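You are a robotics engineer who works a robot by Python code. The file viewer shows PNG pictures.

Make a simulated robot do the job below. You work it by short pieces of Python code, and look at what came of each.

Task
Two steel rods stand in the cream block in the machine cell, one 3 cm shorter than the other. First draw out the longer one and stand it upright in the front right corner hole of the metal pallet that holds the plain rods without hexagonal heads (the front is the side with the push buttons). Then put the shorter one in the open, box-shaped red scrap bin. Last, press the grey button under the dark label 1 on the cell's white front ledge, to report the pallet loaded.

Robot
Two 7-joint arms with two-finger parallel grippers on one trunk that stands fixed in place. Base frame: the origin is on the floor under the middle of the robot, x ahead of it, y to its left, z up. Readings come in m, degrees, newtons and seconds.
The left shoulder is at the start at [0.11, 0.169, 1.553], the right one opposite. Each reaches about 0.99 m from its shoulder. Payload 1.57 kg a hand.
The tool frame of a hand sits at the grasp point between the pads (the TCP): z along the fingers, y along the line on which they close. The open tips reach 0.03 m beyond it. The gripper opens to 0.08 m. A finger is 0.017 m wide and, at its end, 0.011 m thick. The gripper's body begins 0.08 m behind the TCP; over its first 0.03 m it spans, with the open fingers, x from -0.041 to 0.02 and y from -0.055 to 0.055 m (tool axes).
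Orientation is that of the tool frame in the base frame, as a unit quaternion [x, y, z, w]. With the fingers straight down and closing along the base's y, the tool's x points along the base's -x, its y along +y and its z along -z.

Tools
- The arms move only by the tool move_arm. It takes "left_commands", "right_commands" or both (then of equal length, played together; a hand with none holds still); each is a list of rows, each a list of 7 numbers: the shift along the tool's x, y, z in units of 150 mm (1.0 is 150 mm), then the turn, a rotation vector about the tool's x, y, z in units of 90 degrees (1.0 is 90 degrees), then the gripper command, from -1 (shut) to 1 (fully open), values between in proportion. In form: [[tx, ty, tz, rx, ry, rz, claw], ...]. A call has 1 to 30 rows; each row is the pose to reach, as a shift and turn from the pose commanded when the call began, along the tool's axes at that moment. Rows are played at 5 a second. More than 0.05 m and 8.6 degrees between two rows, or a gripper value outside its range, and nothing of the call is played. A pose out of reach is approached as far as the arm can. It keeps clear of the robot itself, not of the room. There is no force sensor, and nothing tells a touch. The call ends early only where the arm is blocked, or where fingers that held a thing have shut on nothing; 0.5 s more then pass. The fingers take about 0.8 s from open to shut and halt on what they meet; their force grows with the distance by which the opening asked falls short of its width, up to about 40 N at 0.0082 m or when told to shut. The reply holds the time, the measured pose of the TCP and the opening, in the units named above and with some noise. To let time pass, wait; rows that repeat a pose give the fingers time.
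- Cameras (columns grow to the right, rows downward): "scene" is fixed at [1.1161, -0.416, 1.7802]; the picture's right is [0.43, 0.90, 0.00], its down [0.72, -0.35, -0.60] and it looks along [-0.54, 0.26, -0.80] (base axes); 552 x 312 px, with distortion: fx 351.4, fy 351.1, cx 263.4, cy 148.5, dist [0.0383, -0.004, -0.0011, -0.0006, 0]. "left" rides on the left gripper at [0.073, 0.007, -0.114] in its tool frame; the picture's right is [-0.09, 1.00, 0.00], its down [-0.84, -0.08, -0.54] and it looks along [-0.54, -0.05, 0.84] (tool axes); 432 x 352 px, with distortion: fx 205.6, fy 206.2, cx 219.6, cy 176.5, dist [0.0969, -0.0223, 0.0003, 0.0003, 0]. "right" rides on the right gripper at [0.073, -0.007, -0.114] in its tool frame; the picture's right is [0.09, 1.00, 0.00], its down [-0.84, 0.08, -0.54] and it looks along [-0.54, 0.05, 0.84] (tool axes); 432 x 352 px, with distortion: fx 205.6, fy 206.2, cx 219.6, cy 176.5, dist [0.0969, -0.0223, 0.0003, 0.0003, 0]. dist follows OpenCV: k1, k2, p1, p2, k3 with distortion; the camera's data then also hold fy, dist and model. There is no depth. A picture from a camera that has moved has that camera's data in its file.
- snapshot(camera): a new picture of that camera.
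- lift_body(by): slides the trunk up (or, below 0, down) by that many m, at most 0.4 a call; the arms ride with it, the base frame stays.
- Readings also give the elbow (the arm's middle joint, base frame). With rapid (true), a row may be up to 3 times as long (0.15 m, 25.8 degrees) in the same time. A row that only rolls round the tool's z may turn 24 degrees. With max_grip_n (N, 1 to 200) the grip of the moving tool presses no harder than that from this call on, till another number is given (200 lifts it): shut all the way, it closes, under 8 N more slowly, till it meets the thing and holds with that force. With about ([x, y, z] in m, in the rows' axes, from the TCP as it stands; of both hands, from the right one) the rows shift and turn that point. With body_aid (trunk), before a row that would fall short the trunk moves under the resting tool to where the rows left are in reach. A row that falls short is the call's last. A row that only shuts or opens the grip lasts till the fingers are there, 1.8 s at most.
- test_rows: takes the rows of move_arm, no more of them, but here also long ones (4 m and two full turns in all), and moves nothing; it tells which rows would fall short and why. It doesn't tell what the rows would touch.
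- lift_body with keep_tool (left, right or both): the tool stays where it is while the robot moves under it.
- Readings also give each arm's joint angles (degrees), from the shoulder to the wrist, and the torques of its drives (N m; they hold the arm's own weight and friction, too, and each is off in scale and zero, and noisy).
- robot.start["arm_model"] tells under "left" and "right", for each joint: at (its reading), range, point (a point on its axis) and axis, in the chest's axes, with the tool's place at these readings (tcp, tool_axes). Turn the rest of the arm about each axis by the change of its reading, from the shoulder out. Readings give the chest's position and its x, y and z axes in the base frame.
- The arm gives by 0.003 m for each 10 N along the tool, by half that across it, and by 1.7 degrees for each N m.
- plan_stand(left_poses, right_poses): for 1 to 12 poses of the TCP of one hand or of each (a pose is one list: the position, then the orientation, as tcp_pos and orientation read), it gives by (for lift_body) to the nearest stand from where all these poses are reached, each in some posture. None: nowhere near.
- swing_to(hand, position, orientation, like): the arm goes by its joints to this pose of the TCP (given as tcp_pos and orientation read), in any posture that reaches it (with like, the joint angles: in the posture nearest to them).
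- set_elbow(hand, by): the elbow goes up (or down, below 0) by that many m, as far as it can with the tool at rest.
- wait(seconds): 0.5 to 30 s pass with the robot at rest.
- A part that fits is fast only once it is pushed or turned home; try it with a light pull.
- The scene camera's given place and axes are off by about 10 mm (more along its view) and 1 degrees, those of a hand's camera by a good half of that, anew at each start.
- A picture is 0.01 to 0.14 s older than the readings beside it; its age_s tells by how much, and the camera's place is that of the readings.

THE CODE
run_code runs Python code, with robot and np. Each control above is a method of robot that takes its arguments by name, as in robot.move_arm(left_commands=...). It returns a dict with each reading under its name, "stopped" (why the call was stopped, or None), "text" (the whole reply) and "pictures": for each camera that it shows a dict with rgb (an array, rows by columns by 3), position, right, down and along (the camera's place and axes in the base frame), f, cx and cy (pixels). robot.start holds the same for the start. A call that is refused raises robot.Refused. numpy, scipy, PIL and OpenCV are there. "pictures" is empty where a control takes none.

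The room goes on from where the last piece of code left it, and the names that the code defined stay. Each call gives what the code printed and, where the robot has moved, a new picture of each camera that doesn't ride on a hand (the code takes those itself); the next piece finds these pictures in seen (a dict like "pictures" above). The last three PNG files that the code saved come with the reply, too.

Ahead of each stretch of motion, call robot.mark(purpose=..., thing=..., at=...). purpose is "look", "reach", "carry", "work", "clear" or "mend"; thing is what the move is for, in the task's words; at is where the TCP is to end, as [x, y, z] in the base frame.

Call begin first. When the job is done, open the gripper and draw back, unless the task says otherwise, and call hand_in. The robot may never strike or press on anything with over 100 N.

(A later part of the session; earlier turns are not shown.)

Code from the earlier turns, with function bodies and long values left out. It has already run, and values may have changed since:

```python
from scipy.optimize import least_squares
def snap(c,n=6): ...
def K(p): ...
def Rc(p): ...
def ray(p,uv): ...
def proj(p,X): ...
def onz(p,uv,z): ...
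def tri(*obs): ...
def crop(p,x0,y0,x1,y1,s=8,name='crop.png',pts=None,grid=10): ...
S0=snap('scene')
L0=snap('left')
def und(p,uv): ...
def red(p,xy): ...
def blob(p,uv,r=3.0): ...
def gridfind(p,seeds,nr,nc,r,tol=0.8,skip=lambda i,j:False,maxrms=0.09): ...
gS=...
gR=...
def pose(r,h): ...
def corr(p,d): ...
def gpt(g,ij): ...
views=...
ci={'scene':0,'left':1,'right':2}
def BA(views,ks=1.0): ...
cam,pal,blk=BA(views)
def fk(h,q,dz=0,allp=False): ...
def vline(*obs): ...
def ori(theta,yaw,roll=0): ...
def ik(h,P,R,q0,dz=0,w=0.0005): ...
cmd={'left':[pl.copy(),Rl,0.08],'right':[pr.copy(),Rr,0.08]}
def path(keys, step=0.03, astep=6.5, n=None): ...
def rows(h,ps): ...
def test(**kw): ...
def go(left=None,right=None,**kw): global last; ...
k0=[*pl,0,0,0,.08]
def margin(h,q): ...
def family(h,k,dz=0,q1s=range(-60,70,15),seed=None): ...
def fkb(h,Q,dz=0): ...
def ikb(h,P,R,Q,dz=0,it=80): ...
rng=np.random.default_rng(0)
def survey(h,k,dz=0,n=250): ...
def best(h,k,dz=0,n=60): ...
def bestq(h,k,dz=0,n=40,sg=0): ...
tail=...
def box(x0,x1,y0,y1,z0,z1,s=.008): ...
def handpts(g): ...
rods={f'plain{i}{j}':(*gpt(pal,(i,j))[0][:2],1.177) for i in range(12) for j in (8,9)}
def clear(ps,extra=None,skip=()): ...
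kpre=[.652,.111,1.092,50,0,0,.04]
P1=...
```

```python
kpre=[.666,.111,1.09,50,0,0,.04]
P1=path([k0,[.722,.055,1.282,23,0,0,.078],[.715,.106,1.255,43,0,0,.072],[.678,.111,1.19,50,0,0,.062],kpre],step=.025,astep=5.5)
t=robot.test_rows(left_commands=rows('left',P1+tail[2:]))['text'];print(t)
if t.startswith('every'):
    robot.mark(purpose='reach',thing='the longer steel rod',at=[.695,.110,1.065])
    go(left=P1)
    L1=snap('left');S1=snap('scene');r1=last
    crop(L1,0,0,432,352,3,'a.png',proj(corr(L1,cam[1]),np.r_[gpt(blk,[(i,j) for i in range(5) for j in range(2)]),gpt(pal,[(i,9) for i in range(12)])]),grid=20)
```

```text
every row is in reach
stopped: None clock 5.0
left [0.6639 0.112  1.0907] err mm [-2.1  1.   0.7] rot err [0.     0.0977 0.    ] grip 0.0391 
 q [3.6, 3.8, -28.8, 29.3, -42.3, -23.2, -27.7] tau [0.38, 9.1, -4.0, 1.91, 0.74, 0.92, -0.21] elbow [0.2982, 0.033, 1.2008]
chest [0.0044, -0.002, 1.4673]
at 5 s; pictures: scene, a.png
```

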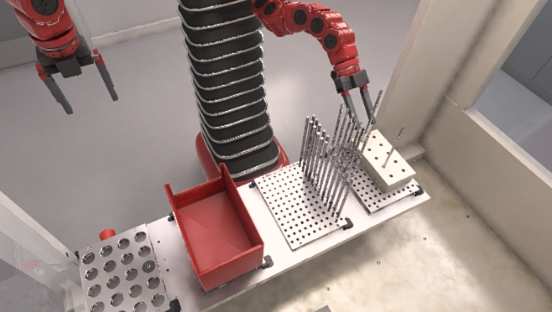

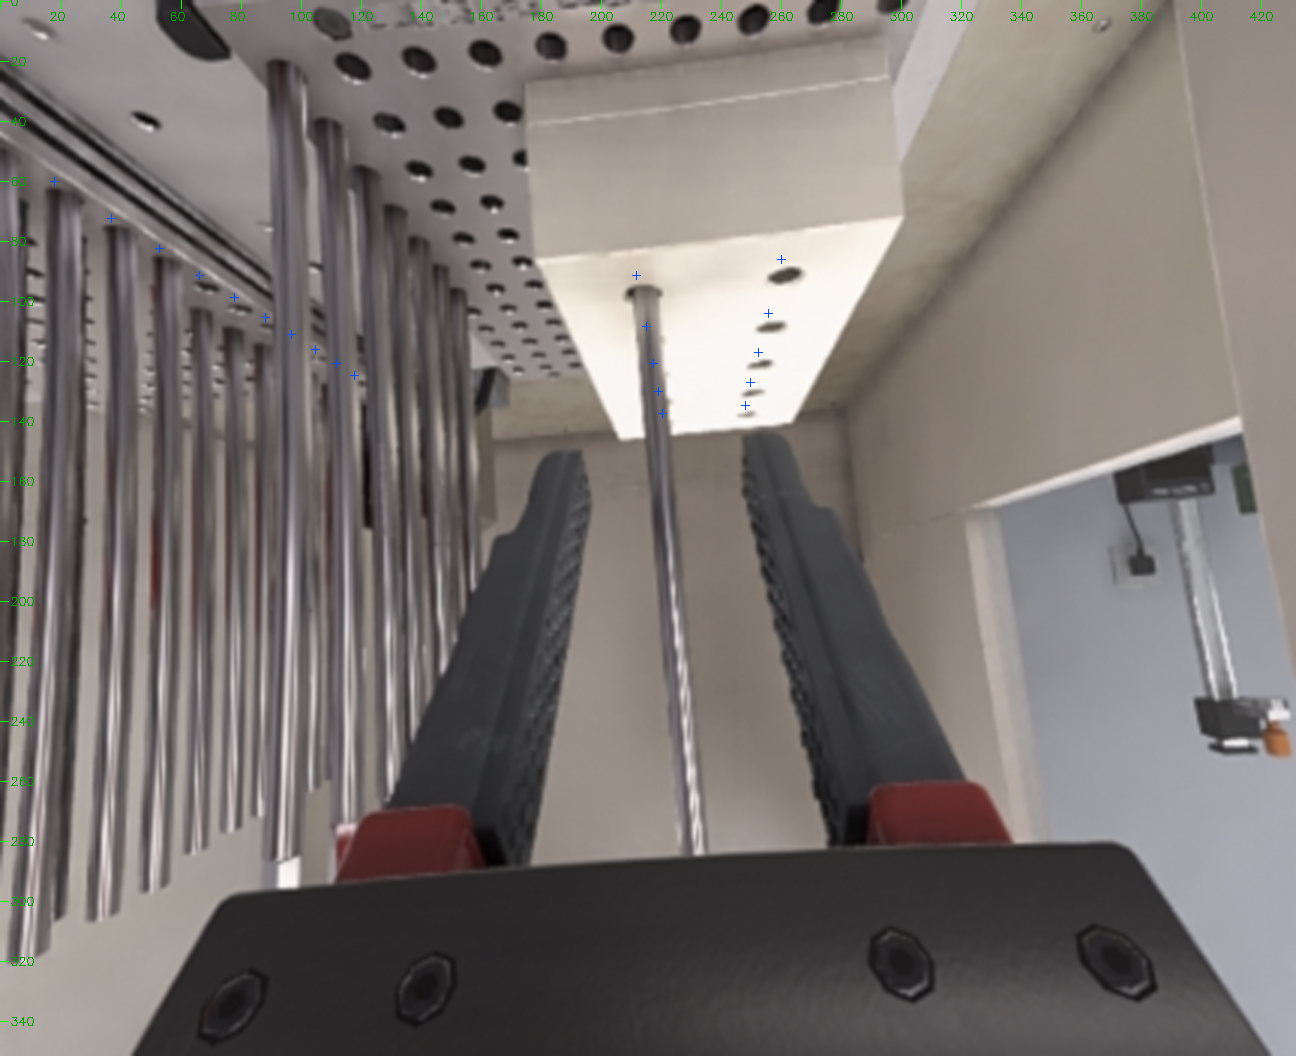

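```python
hL=gridfind(L0,[((0,3),(268.7,69.8)),((0,9),(324,62)),((11,0),(244.7,162.4)),((10,3),(265.2,154.2))],12,10,3.8,skip=lambda i,j:(j>3 and i>0) or (j==0 and i<8) or j==1)
hS=gridfind(S0,[((11,0),(368.8,205.2)),((11,9),(412.2,185)),((7,0),(353.8,185)),((7,3),(368.2,178.6))],12,10,2.6,skip=lambda i,j:(j>3 and i<11) or i<6)
def dark(p,uv,ru,rv):
    g=p['f32'].mean(2);u,v=uv
    for _ in range(3):
        ys,xs=np.mgrid[max(0,int(v-rv-1)):int(v+rv)+3,int(u-ru-1):int(u+ru)+3]
        d=((xs-u)/ru)**2+((ys-v)/rv)**2;z=g[ys,xs]
        bg=np.median(z[(d>.8)&(d<1.3)]);lo=np.percentile(z[d<.3],60)
        w=np.clip((bg-z)/(bg-lo)*1.3-.15,0,1)*(d<1);u,v=(w*xs).sum()/w.sum(),(w*ys).sum()/w.sum()
    return np.array([u,v])
h1={k:dark(L1,u,*r) for k,u,r in [((0,1),(117,22),(9,7)),((0,2),(139.3,20),(9,7)),((0,3),(161.3,17.7),(9,7)),((0,4),(183.5,15),(9,7)),((0,5),(205.7,12.7),(9,7)),((0,6),(228,9.7),(9,7)),((1,1),(129,41),(8,6)),((1,2),(149.3,39),(8,6)),((2,1),(139,56),(7,5)),((2,2),(157,54.3),(7,5)),((3,1),(147,68.5),(6,4)),((3,2),(163.5,67.3),(6,4))]}
b1={k:dark(L1,u,*r) for k,u,r in [((0,1),(261,91.5),(9,5)),((1,1),(256.5,108.5),(8,4)),((2,1),(252.8,120.7),(7,3)),((3,1),(250,130.5),(6,2.5)),((4,1),(248,137.5),(5,2))]}
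b1[(0,0)]=np.array([213.8,97.3])
print(len(hL),len(hS),h1,b1)
views[0]['hex']=hS;views[1]['hex']=hL
views.append(dict(c='left',p=L1,hex=h1,blk=b1,pal={(6,9):(68.3,95),(7,9):(79.3,102.3)}))
def BA(views,ks=1.0,sp=.0005,sr=.0015,show=True):
    n=len(views)
    def unpack(x):
        pal=x[18:24];return x[:18].reshape(3,6),pal,x[24:30],np.r_[x[30:32],pal[2]+x[33],x[32],pal[4:6]],x[34:].reshape(n,6)
    def f(x,show=False):
        cam,pal,blk,hx,e=unpack(x); out=[x[33]/.001]
        out+=list(cam[0]/[.008,.008,.02,.015,.015,.015])
        for k in (1,2): out+=list(cam[k]/[.004,.004,.01,.008,.008,.008])
        for v,ee in zip(views,e):
            out+=list(ee/([sp]*3+[sr]*3)*(20 if v['c']=='scene' else 1))
            q=corr(v['p'],cam[ci[v['c']]]+ee); v['q']=q; s=[]
            for key,g in (('pal',pal),('blk',blk),('hex',hx)):
                if v.get(key):
                    r=proj(q,gpt(g,list(v[key].keys())))-np.array(list(v[key].values())); out+=list(r.ravel()/0.15); s.append((key,len(r),round(float(np.sqrt((r**2).mean())),3)))
            if v.get('known'):
                r=proj(q,[a for a,b in v['known']])-np.array([b for a,b in v['known']]); out+=list(r.ravel()/ks); s.append(r.round(1).tolist())
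            if show: print(v['c'],s,(ee*1e3).round(1))
        return np.array(out)
    x0=np.r_[cam.ravel(),pal,blk,.667,.03,0,0,np.zeros(6*n)]
    s=least_squares(f,x0,x_scale=1e-3); s=least_squares(f,s.x,x_scale=1e-3,loss='soft_l1',f_scale=2,max_nfev=15); f(s.x,show)
    sd=np.sqrt(np.diag(np.linalg.inv(s.jac.T@s.jac)))
    c_,p_,b_,hx,e=unpack(s.x); print('cam',c_,'\npal',p_,sd[18:24],'\nblk',b_,sd[24:30],'\nhex',hx); return c_,p_,b_,hx
cam,pal,blk,hx=BA(views)
t,R=pose(r1,'left');print(R.inv().apply(L1['position']-t),R.inv().apply(Rc(L1).T))
print([robot.snapshot(camera='left')['pictures']['left']['position'] for _ in range(4)])
```

```text
19 29 {(0, 1): array([117.1578,  21.439 ]), (0, 2): array([139.2004,  19.3288]), (0, 3): array([161.405 ,  17.2411]), (0, 4): array([183.4031,  15.1777]), (0, 5): array([205.6305,  12.4619]), (0, 6): array([228.0169,   9.5133]), (1, 1): array([129.2567,  40.4185]), (1, 2): array([149.1185,  38.7016]), (2, 1): array([139.2713,  55.7527]), (2, 2): array([156.8863,  54.1942]), (3, 1): array([147.0956,  68.355 ]), (3, 2): array([163.3257,  66.8225])} {(0, 1): array([261.3949,  91.4477]), (1, 1): array([256.7689, 108.5826]), (2, 1): array([253.1541, 121.1116]), (3, 1): array([250.3862, 130.5552]), (4, 1): array([248.7582, 137.6962]), (0, 0): array([213.8,  97.3])}
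scene [('pal', 96, 0.094), ('blk', 7, 0.064), ('hex', 29, 0.076), [[0.7, 0.5], [0.6, 0.7], [1.1, -1.1], [0.2, -0.8]]] [-0. -0. -0.  0.  0. -0.]
left [('pal', 50, 0.113), ('blk', 6, 0.149), ('hex', 19, 0.132), [[1.9, -0.6], [-1.1, -0.3], [2.4, 1.0], [-1.5, 1.3]]] [-0.1  0.6 -0.2 -0.8 -1.7  2.2]
right [('pal', 54, 0.063), [[-0.8, -0.1], [-0.7, -0.4]]] [-0.  -0.   0.   0.3  0.2 -0.1]
left [('pal', 2, 7.389), ('blk', 6, 0.241), ('hex', 12, 0.18)] [ 0.1 -0.7  0.2  0.4  2.1 -1.8]
cam [[-0.0031 -0.0008 -0.0274  0.0048  0.0148 -0.006 ]
 [-0.0019 -0.0048  0.0004 -0.0148  0.0068  0.007 ]
 [-0.0026 -0.0019  0.0139  0.0111  0.007  -0.0042]] 
pal [ 0.6675 -0.2018  0.9693  0.0008  0.0172  0.0161] [0.0006 0.0005 0.0009 0.0018 0.     0.    ] 
blk [0.6958 0.1113 1.0177 0.0036 0.0321 0.0403] [0.0008 0.0007 0.0009 0.0024 0.0001 0.0002] 
hex [0.6677 0.0314 0.9711 0.0026 0.0172 0.0161]
[ 0.0727  0.0075 -0.116 ] [[-0.092   0.9958 -0.0016]
 [-0.8355 -0.078  -0.544 ]
 [-0.5418 -0.0487  0.8391]]
[array([0.5284, 0.1195, 1.1098]), array([0.5284, 0.1195, 1.1098]), array([0.5284, 0.1195, 1.1098]), array([0.5284, 0.1195, 1.1098])]
at 5 s; pictures: none, as the robot has not moved
```

```python
views[3]['pal']={(5,9):(68.3,95),(6,9):(79.3,102.3)}
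print('cam in cmd tool frame',cmd['left'][1].inv().apply(L1['position']-cmd['left'][0]),cmd['left'][1].inv().apply(Rc(L1).T))
cam,pal,blk,hx=BA(views,sp=.001,sr=.003)
crop(L1,170,70,290,190,9,'a.png',proj(views[3]['q'],gpt(blk,[(i,j) for i in range(5) for j in range(2)])))
crop(L1,150,180,300,300,8,'b.png')
crop(S1,320,60,430,190,9,'c.png')
```

```text
cam in cmd tool frame [ 0.0733  0.0085 -0.1181] [[-0.092   0.9958 -0.0014]
 [-0.8364 -0.078  -0.5426]
 [-0.5404 -0.0487  0.84  ]]
scene [('pal', 96, 0.084), ('blk', 7, 0.06), ('hex', 29, 0.055), [[0.3, -0.1], [0.3, -0.2], [0.8, -0.2], [-0.3, -0.2]]] [ 0. -0. -0.  0.  0. -0.]
left [('pal', 50, 0.099), ('blk', 6, 0.102), ('hex', 19, 0.104), [[1.1, -1.1], [-0.9, -0.7], [1.6, 0.7], [-1.2, 1.1]]] [ 0.6  1.   0.1 -2.9 -0.9  1.3]
right [('pal', 54, 0.061), [[-0.4, 0.2], [-0.4, -0.3]]] [-0.1 -0.1  0.1  1.2  0.7 -0.4]
left [('pal', 2, 0.15), ('blk', 6, 0.187), ('hex', 12, 0.09)] [-0.7 -1.4 -0.1  1.3  0.9 -0.6]
cam [[ 0.0015 -0.0006 -0.0264  0.0047  0.0095 -0.0008]
 [-0.0012 -0.0048  0.0017 -0.0116  0.      0.005 ]
 [-0.0025 -0.0019  0.0136  0.0102  0.0049 -0.0028]] 
pal [ 0.6677 -0.203   0.9696 -0.0011  0.0172  0.016 ] [0.0006 0.0005 0.001  0.0019 0.     0.    ] 
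blk [ 0.6964  0.1099  1.0158 -0.0002  0.032   0.0401] [0.0008 0.0007 0.001  0.0023 0.0001 0.0002] 
hex [ 0.6679  0.03    0.9693 -0.0001  0.0172  0.016 ]
at 5 s; pictures: a.png, b.png, c.png
```

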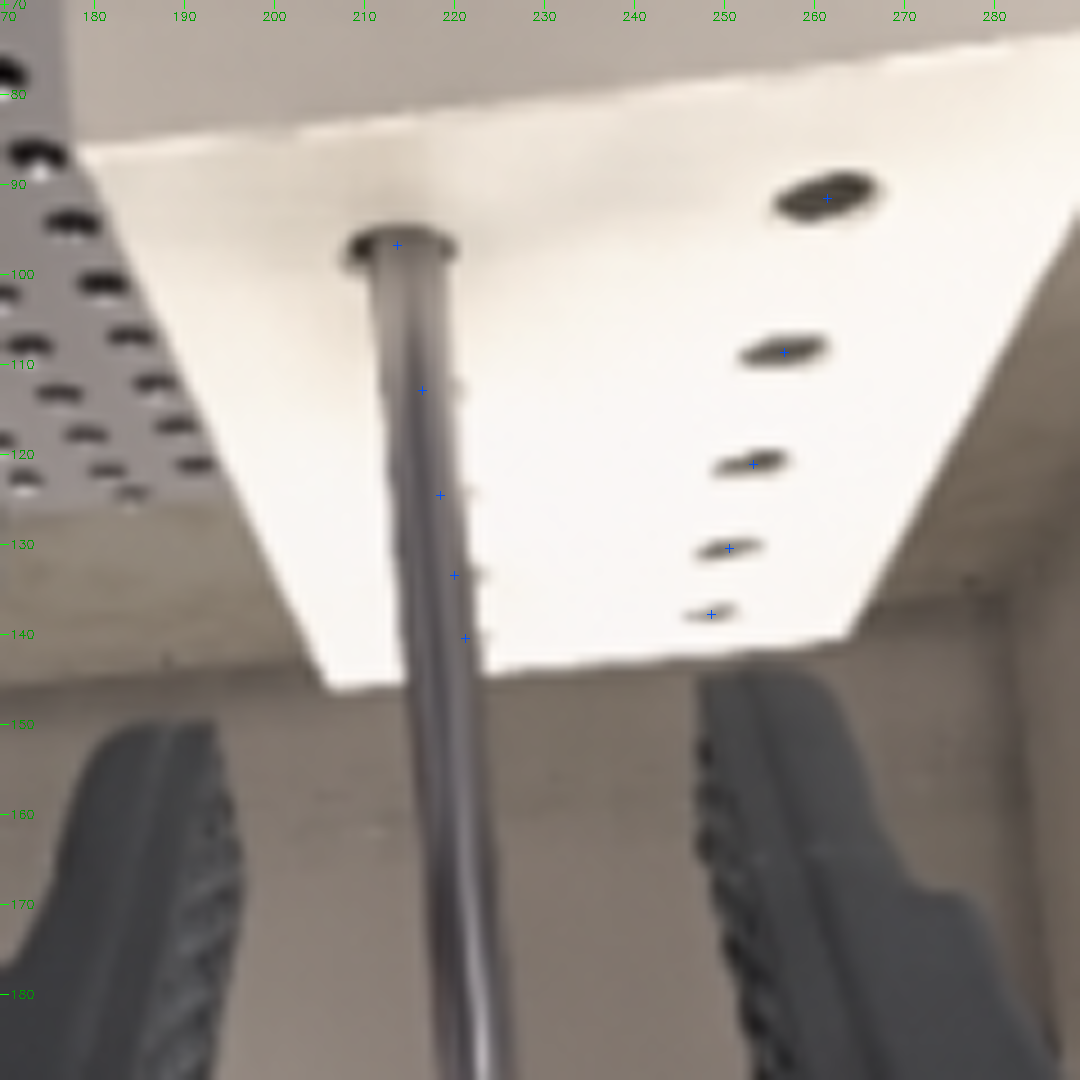

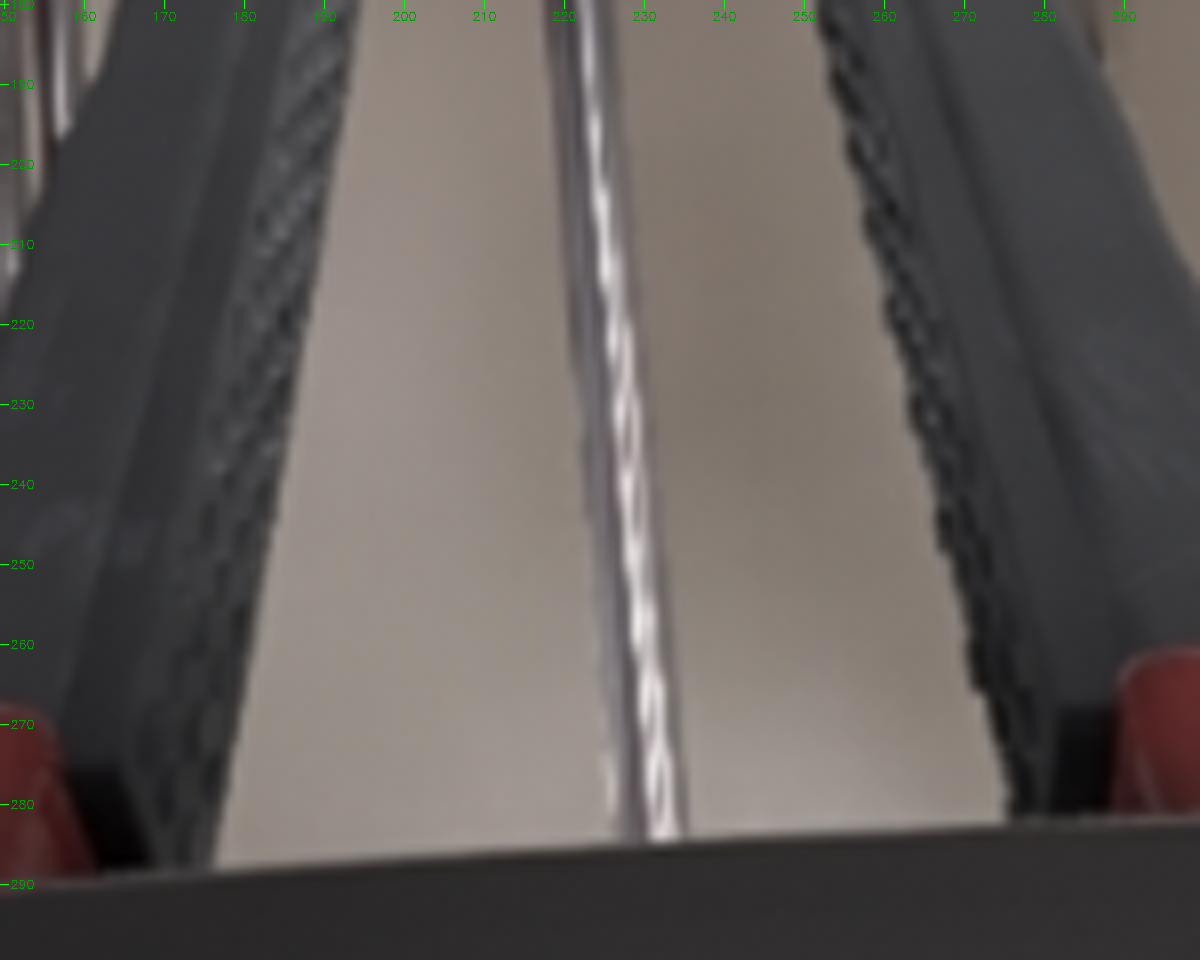

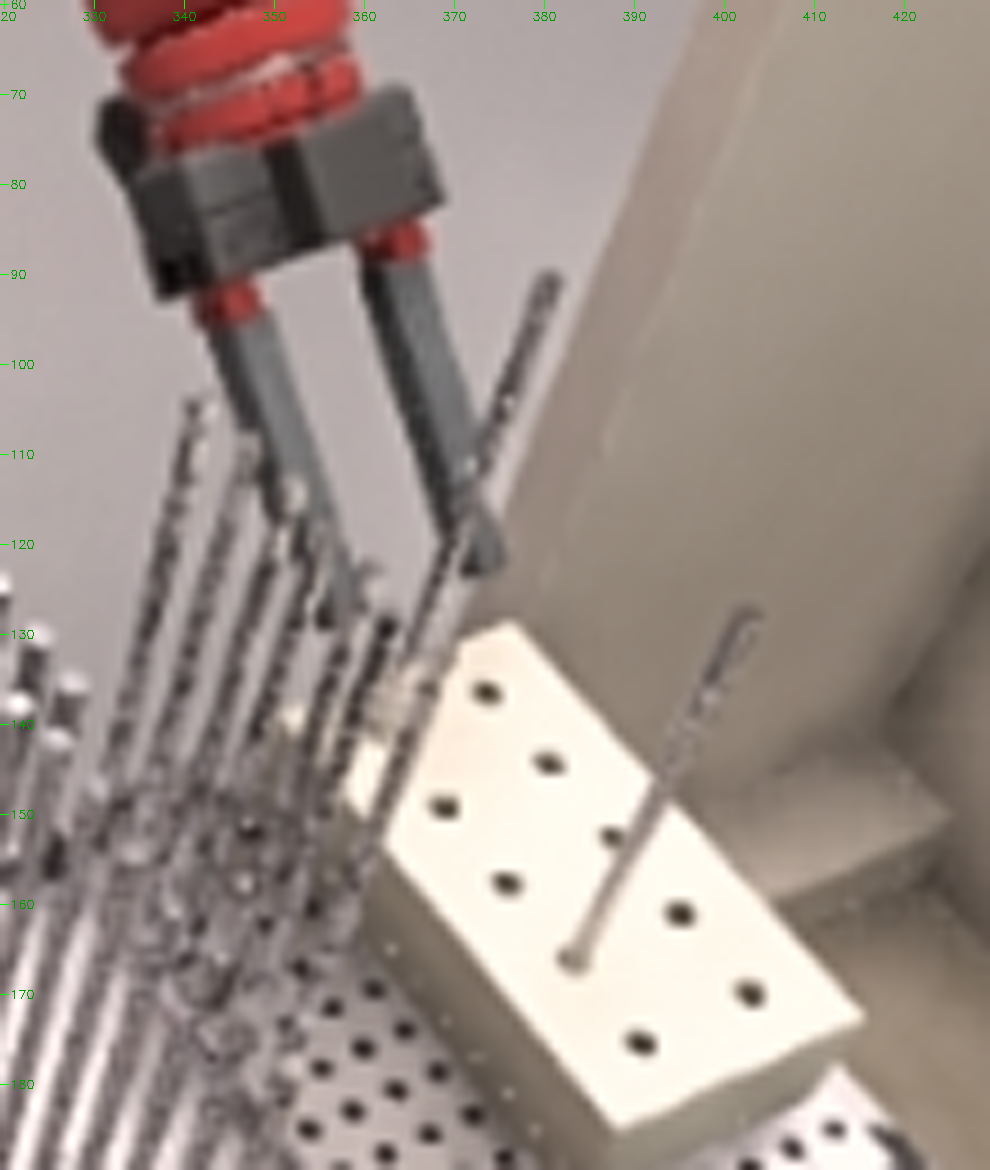

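```python
kg=[.697,.1094,1.066,50,0,0,.024]
P=path([kpre,kg],n=4); P+=[(P[-1][0],P[-1][1],0.0)]
robot.mark(purpose='reach',thing='the longer steel rod',at=kg[:3])
r2=go(left=P,max_grip_n=35)
L2=snap('left');S2=snap('scene')
crop(L2,100,0,340,300,4,'a.png',proj(corr(L2,cam[1]),np.r_[gpt(blk,[(i,j) for i in range(5) for j in range(2)])]),grid=20)
crop(S2,320,60,430,190,8,'c.png')
```

```text
stopped: None clock 7.2
left [0.6938 0.1111 1.0661] err mm [-3.2  1.7  0.1] rot err [ 0.2146 -0.1584  0.3529] grip 0.0065 
 q [11.3, 4.5, -27.8, 25.3, -40.5, -20.8, -22.4] tau [0.11, 7.62, -5.74, 1.4, 0.47, 0.33, -0.14] elbow [0.321, 0.0465, 1.1891]
chest [0.0044, -0.0019, 1.4673]
at 7 s; pictures: scene, a.png, c.png
```

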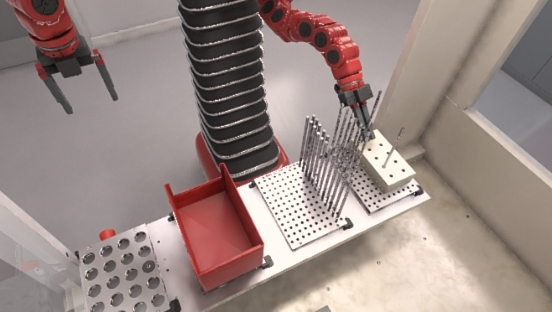

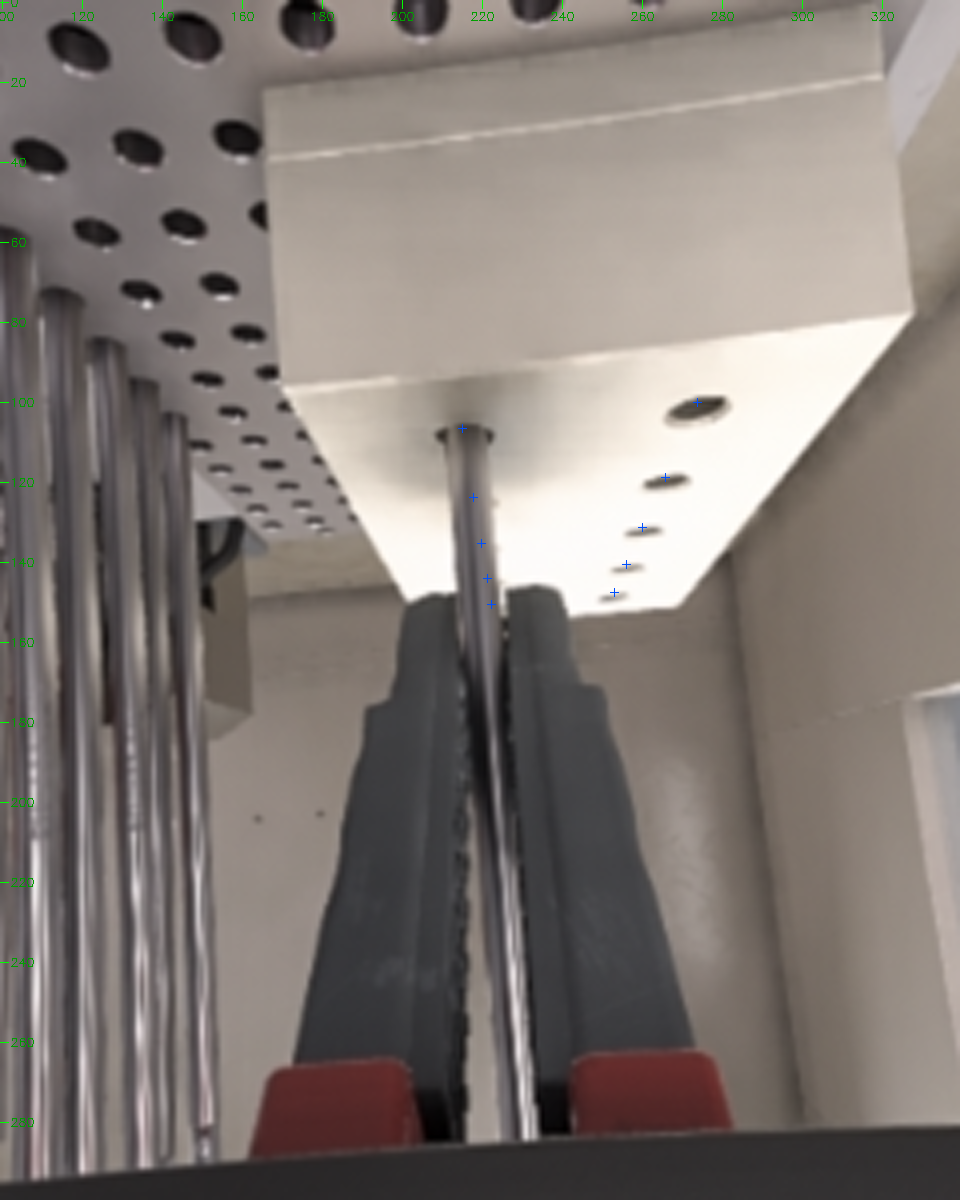

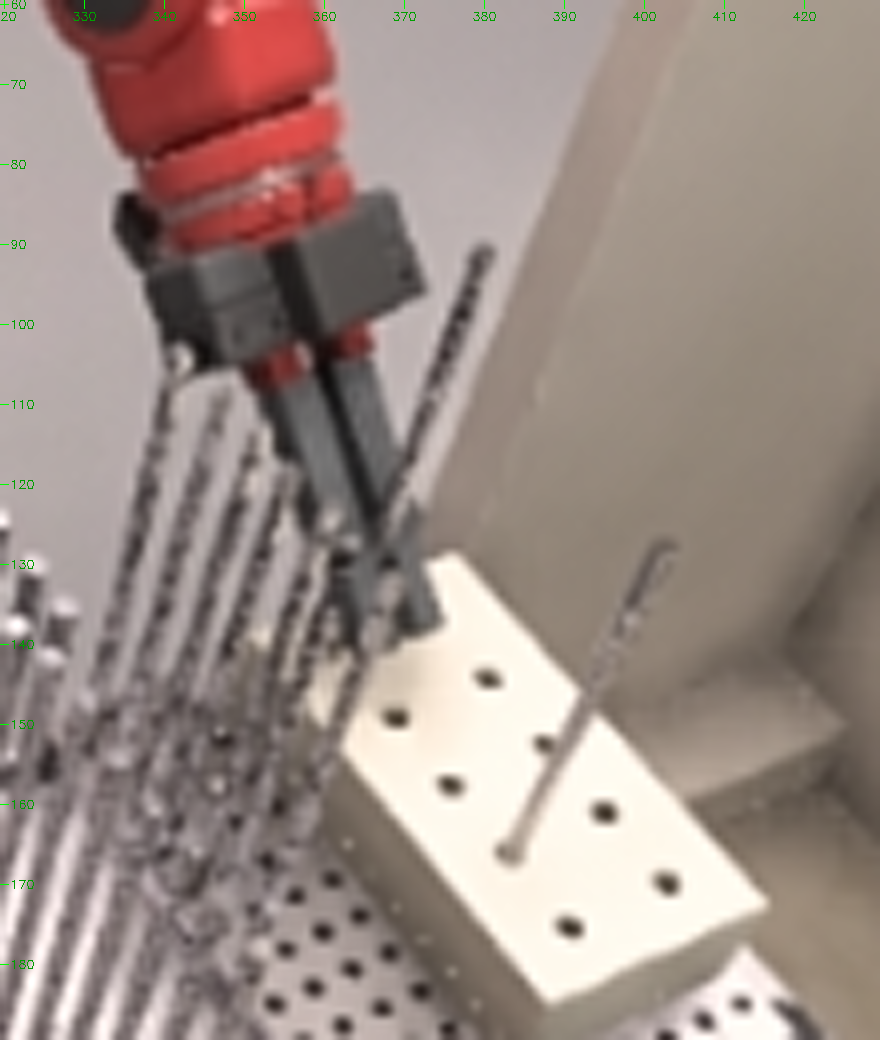

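```python
def K7(x,y,z,th=50,yw=0,ro=0,g=0): return [x,y,z,th,yw,ro,g]
def PS(ks): return [(np.array(k[:3],float),ori(*k[3:6]),k[6]) for k in ks]
up=PS([K7(.697,.1094,z) for z in (1.072,1.084,1.098,1.112)])
kh=K7(.6695,-.2045,1.070,49.1)
P=up+path([K7(.697,.1094,1.112),K7(.690,.1094,1.124),K7(.645,.098,1.122),K7(.613,.04,1.105),K7(.612,-.10,1.095,49.5),K7(.64,-.18,1.087,49.1),kh],step=.028)
print(len(P));test(left=P+PS([K7(.6695,-.2045,1.03,49.1)]))
rodA=np.outer(np.linspace(-.086,.142,20),ori(50,0).inv().apply([0,0,1]))
clear(P,extra=rodA,skip=('A',))
```

```text
21
every row is in reach
[0.697 0.109 1.072]  fing 60 hex1; body 21 hex0; cam 88 post; rod 78 hex2;
[0.697 0.109 1.084]  fing 60 hex1; body 21 hex0; cam 88 post; rod 78 hex2;
[0.697 0.109 1.098]  fing 60 hex1; body 21 hex0; cam 88 post; rod 78 hex2;
[0.697 0.109 1.112]  fing 60 hex1; body 25 hex0; cam 88 post; rod 78 hex2;
[0.693 0.109 1.122]  fing 60 hex0; body 31 hex0; cam 90 post; rod 78 hex1;
[0.677 0.108 1.124]  fing 59 hex0; body 41 hex0; cam 98 post; rod 76 hex1;
[0.649 0.1   1.122]  fing 53 hex0; body 59 hex0; cam 121 post; rod 70 hex0;
[0.632 0.086 1.118]  fing 43 hex0; body 72 hex0; cam 143 post; rod 64 hex0;
[0.618 0.061 1.11 ]  fing 27 hex0; body 83 hex0; cam 155 hex0; rod 56 hex0;
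[0.613 0.036 1.105]  fing 23 hex0; body 87 hex0; cam 160 hex0; rod 52 hex0;
[0.613 0.011 1.102]  fing 24 hex0; body 87 hex0; cam 161 hex0; rod 55 hex0;
[ 0.612 -0.015  1.1  ]  fing 39 hex0; body 87 hex0; cam 161 hex0; rod 67 hex0;
[ 0.612 -0.042  1.099]  fing 25 plain09; body 87 plain08; cam 161 plain09; rod 55 plain09;
[ 0.612 -0.068  1.097]  fing 24 plain09; body 87 plain08; cam 161 plain08; rod 53 plain08;
[ 0.612 -0.094  1.095]  fing 26 plain08; body 87 plain08; cam 161 plain08; rod 55 plain08;
[ 0.614 -0.12   1.093]  fing 40 plain08; body 85 plain08; cam 160 plain08; rod 66 plain08;
[ 0.622 -0.146  1.092]  fing 60 plain08; body 78 plain08; cam 156 plain08; rod 81 plain08;
[ 0.634 -0.17   1.089]  fing 80 plain08; body 75 plain08; cam 153 plain08; rod 98 plain08;
[ 0.648 -0.189  1.083]  fing 95 plain08; body 75 plain08; cam 151 plain08; rod 112 plain08;
[ 0.662 -0.2    1.075]  fing 105 plain08; body 76 plain08; cam 146 plain08; rod 122 plain08;
[ 0.67  -0.204  1.07 ]  fing 110 plain08; body 76 plain08; cam 143 plain08; rod 127 plain08;
at 7 s; pictures: scene
```

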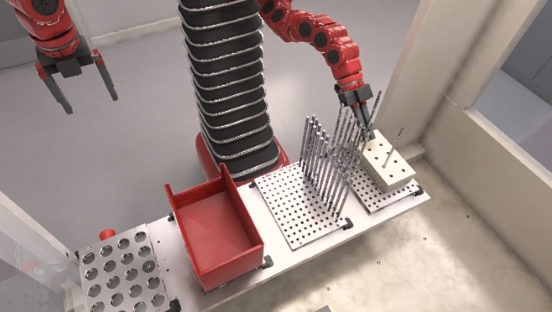

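```python
robot.mark(purpose='carry',thing='the longer steel rod',at=[.667,-.203,1.034])
r3=go(left=PS([K7(.697,.1094,z) for z in (1.072,1.084,1.098,1.112,1.121)]))
L3=snap('left');S3=snap('scene');R3=snap('right')
crop(L3,150,10,290,170,7,'a.png',proj(corr(L3,cam[1]),np.r_[gpt(blk,[(i,j) for i in range(5) for j in range(2)])]),grid=10)
```

```text
stopped: None clock 8.7
left [0.6945 0.1117 1.1224] err mm [-2.5  2.3  1.4] rot err [ 0.2631 -0.1584  0.2491] grip 0.0066 
 q [6.6, 6.3, -29.2, 27.6, -45.7, -24.1, -24.1] tau [0.44, 11.0, -4.89, 2.68, 0.66, 1.54, -0.18] elbow [0.3268, 0.0376, 1.2212]
chest [0.0045, -0.002, 1.4672]
at 9 s; pictures: scene, a.png
```

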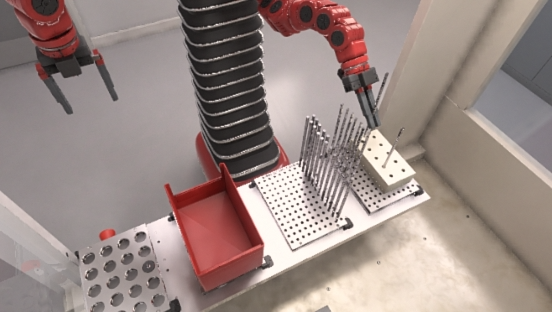

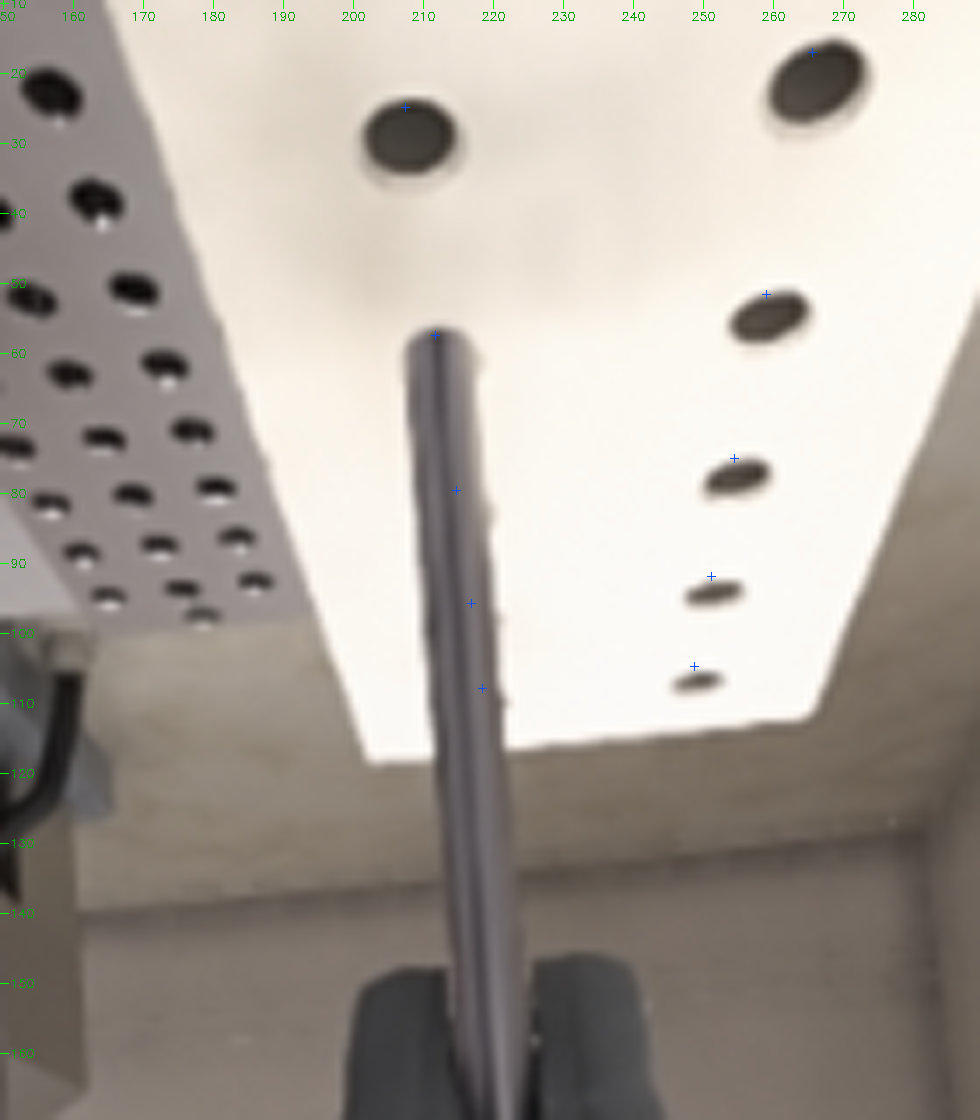

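```python
kh=K7(.6693,-.2039,1.066,49.1)
P=path([K7(.697,.1094,1.121),K7(.645,.098,1.122),K7(.613,.04,1.105),K7(.612,-.10,1.095,49.5),K7(.64,-.18,1.087,49.1),kh],step=.028)
t=robot.test_rows(left_commands=rows('left',P))['text'];print(t,len(P))
if t.startswith('every'):
    r4=go(left=P)
    L4=snap('left',10);S4=snap('scene',10);R4=snap('right',10)
    G=[(i,j) for i in range(12) for j in range(10)]
    crop(L4,170,20,330,150,7,'a.png',proj(corr(L4,cam[1]),gpt(pal,G)))
    crop(S4,235,110,295,200,12,'b.png')
    crop(R4,325,160,415,240,12,'c.png')
```

```text
every row is in reach 16
stopped: None clock 12.4
left [ 0.667  -0.2033  1.0674] err mm [-2.3  0.6  1.4] rot err [ 0.1608 -0.2903  0.1994] grip 0.0066 
 q [-19.5, 15.0, -20.6, 12.2, -65.0, -22.2, 50.5] tau [0.89, 13.9, -5.8, 3.79, -1.18, 1.06, -0.17] elbow [0.326, -0.0783, 1.2218]
chest [0.0047, -0.0022, 1.4654]
at 12 s; pictures: scene, a.png, b.png, c.png
```

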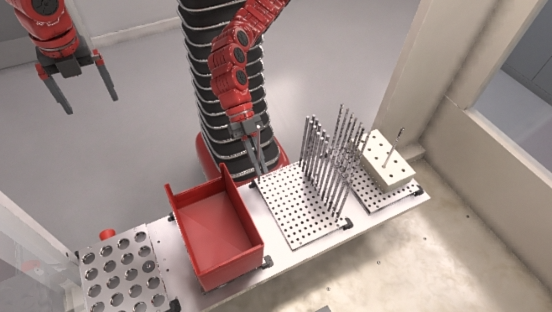

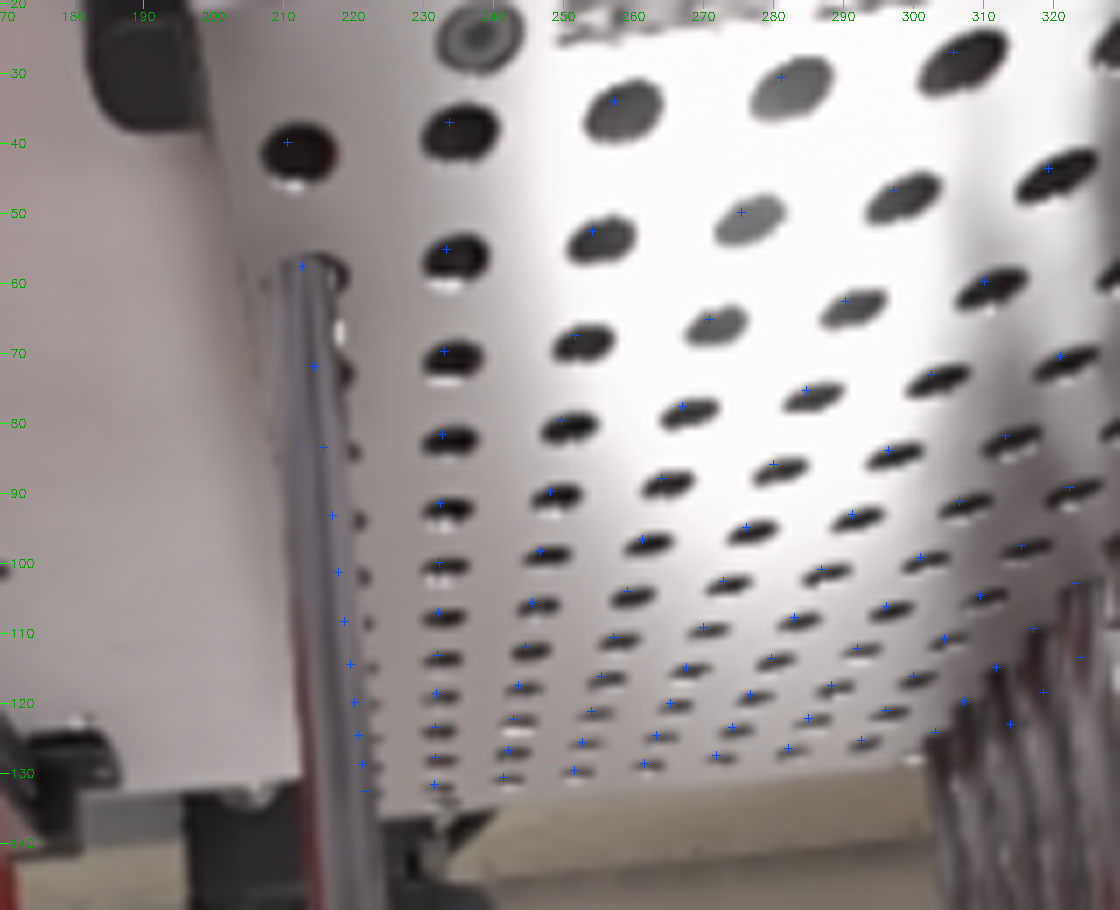

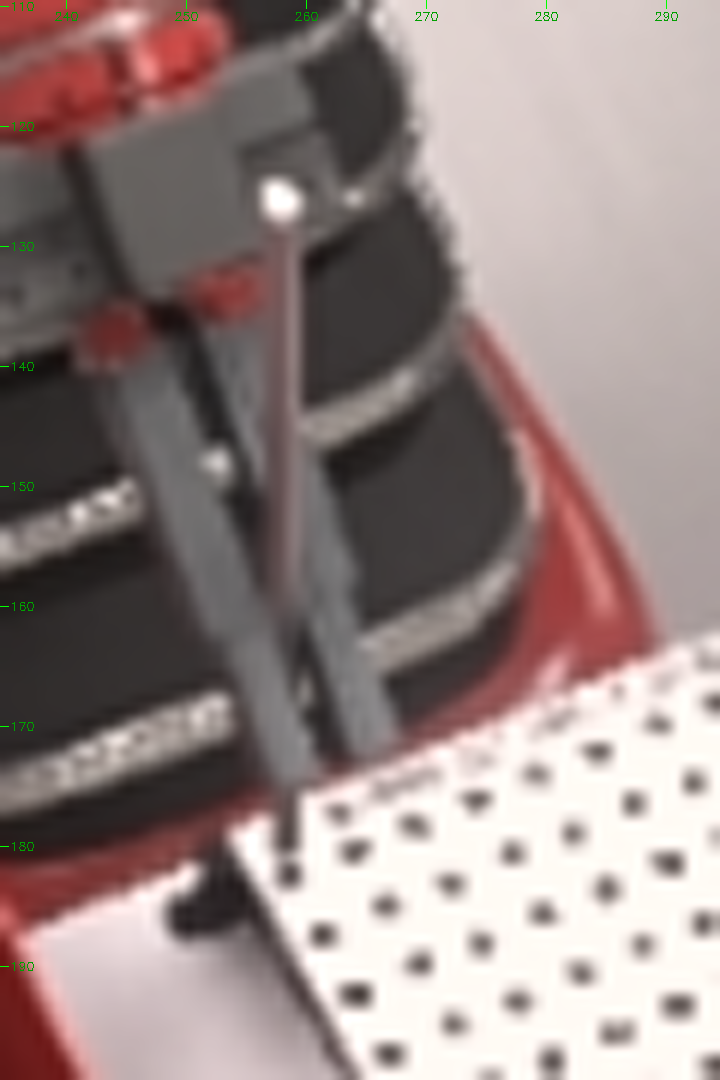

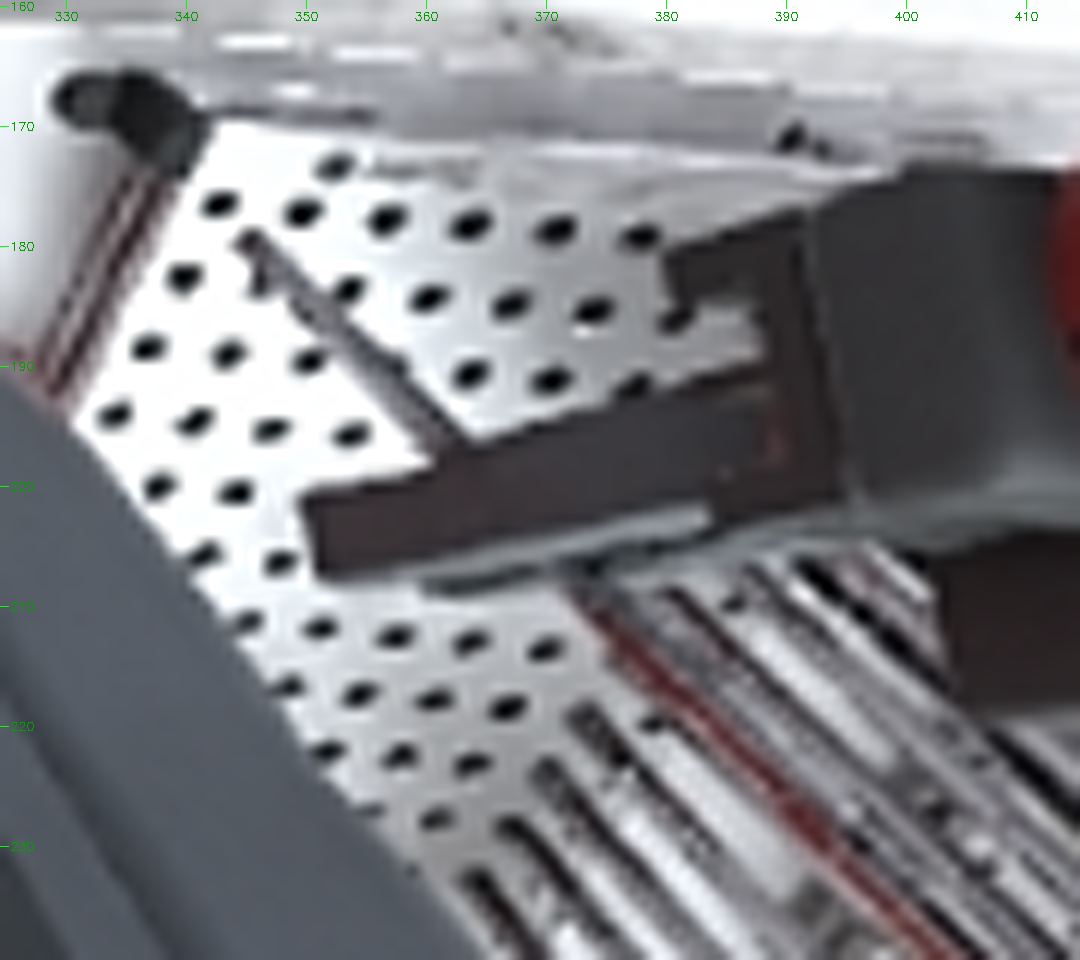

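```python
from scipy.ndimage import map_coordinates
def pnp(p,c,X,uv):
    q0=corr(p,cam[ci[c]])
    f=lambda e:np.r_[(proj(corr(q0,e),X)-uv).ravel()/.15,e/([.002]*3+[.005]*3)]
    s=least_squares(f,np.zeros(6),x_scale=1e-3);s=least_squares(f,s.x,x_scale=1e-3,loss='soft_l1')
    print(c,'pnp',(s.x*1e3).round(2),'rms',(s.fun[:-6]*.15).std().round(3),len(X)); return corr(q0,s.x)
def pnp_left(L,ij=[(0,0)]+[(i,j) for i in range(6) for j in range(1,5)],off=(1.5,1.3)):
    e=proj(corr(L,cam[1]),gpt(pal,ij))+off
    uv=np.array([dark(L,u,8.5-.5*k[0],[6.5,6,5,4,3.5,3][k[0]]) for k,u in zip(ij,e)])
    return pnp(L,'left',gpt(pal,ij),uv)
def pnp_grid(p,c,g0,r):
    g={k:blob(p,u,r) for k,u in g0.items()};g={k:b[0] for k,b in g.items() if b and np.linalg.norm(b[0]-g0[k])<1 and b[2]<.09 and .3<b[1]<1.2 and b[3]<r*.8}
    return pnp(p,c,gpt(pal,list(g.keys())),np.array(list(g.values())))
L4q=pnp_left(L4);S4q=pnp_grid(S4,'scene',gS,2.7);R4q=pnp_grid(R4,'right',gR,3)
def cross(p,c,n,hw):
    g=p['f32'].mean(2);n=np.array(n,float);n/=np.linalg.norm(n);s=np.arange(-hw,hw+.01,.05)
    P=np.array(c)+np.outer(s,n);z=map_coordinates(g,[P[:,1],P[:,0]],order=1)
    d=np.gradient(z);m=len(s)//2
    wl=np.maximum(-d[:m],0)**2;wr=np.maximum(d[m:],0)**2
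    a=(wl*s[:m]).sum()/wl.sum();b=(wr*s[m:]).sum()/wr.sum()
    return np.array(c)+n*(a+b)/2,b-a
cl=[cross(L3,(212.5+(v-62)*.075,v),(1,0),7.5) for v in (64,68,72,76,88,92,103,114)]
cs=[cross(S4,(258.4,v),(1,0),2.2) for v in (177,178,179)]
cr=[cross(R4,c,(1,-1),2.8) for c in ((346,180),(353.5,188),(354.5,189),(358,192.6),(359,193.7),(360.3,195))]
print(cl,cs,cr,sep='\n')
Sn=dict(S4);Sn['f32']=255-S4['f32'];top=blob(Sn,(257.8,126),3)[0];print('top',top)
H=gpt(pal,(0,0))[0]
def fitrod(obs,tipobs,topobs,Lr=.228):
    def f(x):
        T=x[:3];d=np.array([x[3],x[4],1]);d/=np.linalg.norm(d);o=[]
        for p,uv,sg in obs:
            c,r=ray(p,uv);n=np.cross(r,d);n/=np.linalg.norm(n);o.append((c-T)@n/sg)
        for p,uv,sg in tipobs: o+=list((proj(p,T)[0]-uv)/sg)
        for p,uv,sg in topobs: o+=list((proj(p,T+d*x[5])[0]-uv)/sg)
        o.append((x[5]-Lr)/.002)
        return np.array(o)
    s=least_squares(f,np.r_[H+[0,0,.01],0,0,Lr],x_scale=1e-3);sd=np.sqrt(np.diag(np.linalg.inv(s.jac.T@s.jac)))
    print('tip-hole mm',((s.x[:3]-H)*1e3).round(2),'lean deg',np.degrees(s.x[3:5]).round(2),'L',s.x[5],'sd',(sd*1e3).round(2),'\nres',s.fun.round(1));return s.x
obs=[(L4q,c,.0002) for c,w in cl]+[(S4q,c,.0004) for c,w in cs]+[(R4q,c,.0005) for c,w in cr]+[(R4q,(403,237.5),.002)]
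x4=fitrod(obs,[(L4q,np.array([212.4,59.7]),.5)],[(S4q,top,.3)])
```

```text
left pnp [-1.05 -1.26 -0.06 -1.62  0.54 -0.76] rms 0.142 25
scene pnp [ 0.11  0.02  0.11  0.   -0.11 -0.03] rms 0.087 95
right pnp [-0.17 -0.11 -0.46  1.17  0.05 -0.35] rms 0.063 29
[(array([212.2012,  64.    ]), np.float64(8.810449548932613)), (array([212.23,  68.  ]), np.float64(8.9705981237477)), (array([212.8024,  72.    ]), np.float64(9.309443300152708)), (array([213.1706,  76.    ]), np.float64(9.235613751287438)), (array([214.2524,  88.    ]), np.float64(9.797152624391982)), (array([214.6743,  92.    ]), np.float64(9.90189532436175)), (array([215.4395, 103.    ]), np.float64(9.899640537331498)), (array([216.3993, 114.    ]), np.float64(9.918760451358125))]
[(array([258.4632, 177.    ]), np.float64(2.0582071913563604)), (array([258.4417, 178.    ]), np.float64(2.13042687930533)), (array([258.4015, 179.    ]), np.float64(2.2127268682413206))]
[(array([345.8201, 180.1799]), np.float64(2.447631151510177)), (array([353.6471, 187.8529]), np.float64(2.7426538681700237)), (array([354.6262, 188.8738]), np.float64(2.9765614744829714)), (array([358.023, 192.577]), np.float64(3.46039433865781)), (array([359.0342, 193.6658]), np.float64(3.6138905310451177)), (array([360.3346, 194.9654]), np.float64(3.565126010613917))]
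top [257.9047 126.1904]
tip-hole mm [ 0.12 -1.09 12.92] lean deg [-0.   -0.02] L 0.22658742863702602 sd [0.36 0.09 0.45 6.49 3.25 1.37] 
res [ 0.3  1.3  0.4  0.2 -0.2 -0.6 -0.2 -0.5  0.4  0.2 -0.1  0.1 -0.7 -0.6
  0.1  0.3  0.2 -0.1 -0.9 -0.1  0.5 -0.4 -0.7]
at 12 s; pictures: none, as the robot has not moved
```

```python
r5=go(left=PS([K7(.6692,-.2031,1.062,49.1),K7(.6692,-.2028,1.058,49.1),K7(.6692,-.2028,1.056,49.1)]))
L5=snap('left',10);S5=snap('scene',10);R5=snap('right',10)
L5q=pnp_left(L5,ij=[(i,j) for i in range(6) for j in range(1,5)])
def carry(X,qa,qb): return qb['position']+Rc(qb)@(Rc(qa).T@(X-qa['position']))
print('tip-hole',(carry(x4[:3],L4q,L5q)-H)*1e3)
crop(L5,185,20,275,100,11,'a.png',proj(L5q,gpt(pal,G)))
crop(S5,240,160,280,195,20,'b.png')
crop(R5,330,165,370,200,20,'c.png')
```

```text
stopped: None clock 13.3
left [ 0.6668 -0.2002  1.0577] err mm [-2.4  2.6  1.7] rot err [ 0.1133 -0.082   0.3038] grip 0.0066 
 q [-19.6, 14.8, -20.1, 12.1, -64.6, -21.7, 51.1] tau [0.32, 13.64, -5.52, 4.81, -1.21, 1.01, -0.11] elbow [0.326, -0.0739, 1.2149]
chest [0.0045, -0.0021, 1.4654]
left pnp [-0.79 -1.42  0.3  -0.75  0.69  0.1 ] rms 0.165 24
tip-hole [-0.0864  1.087   2.9687]
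at 13 s; pictures: scene, a.png, b.png, c.png
```

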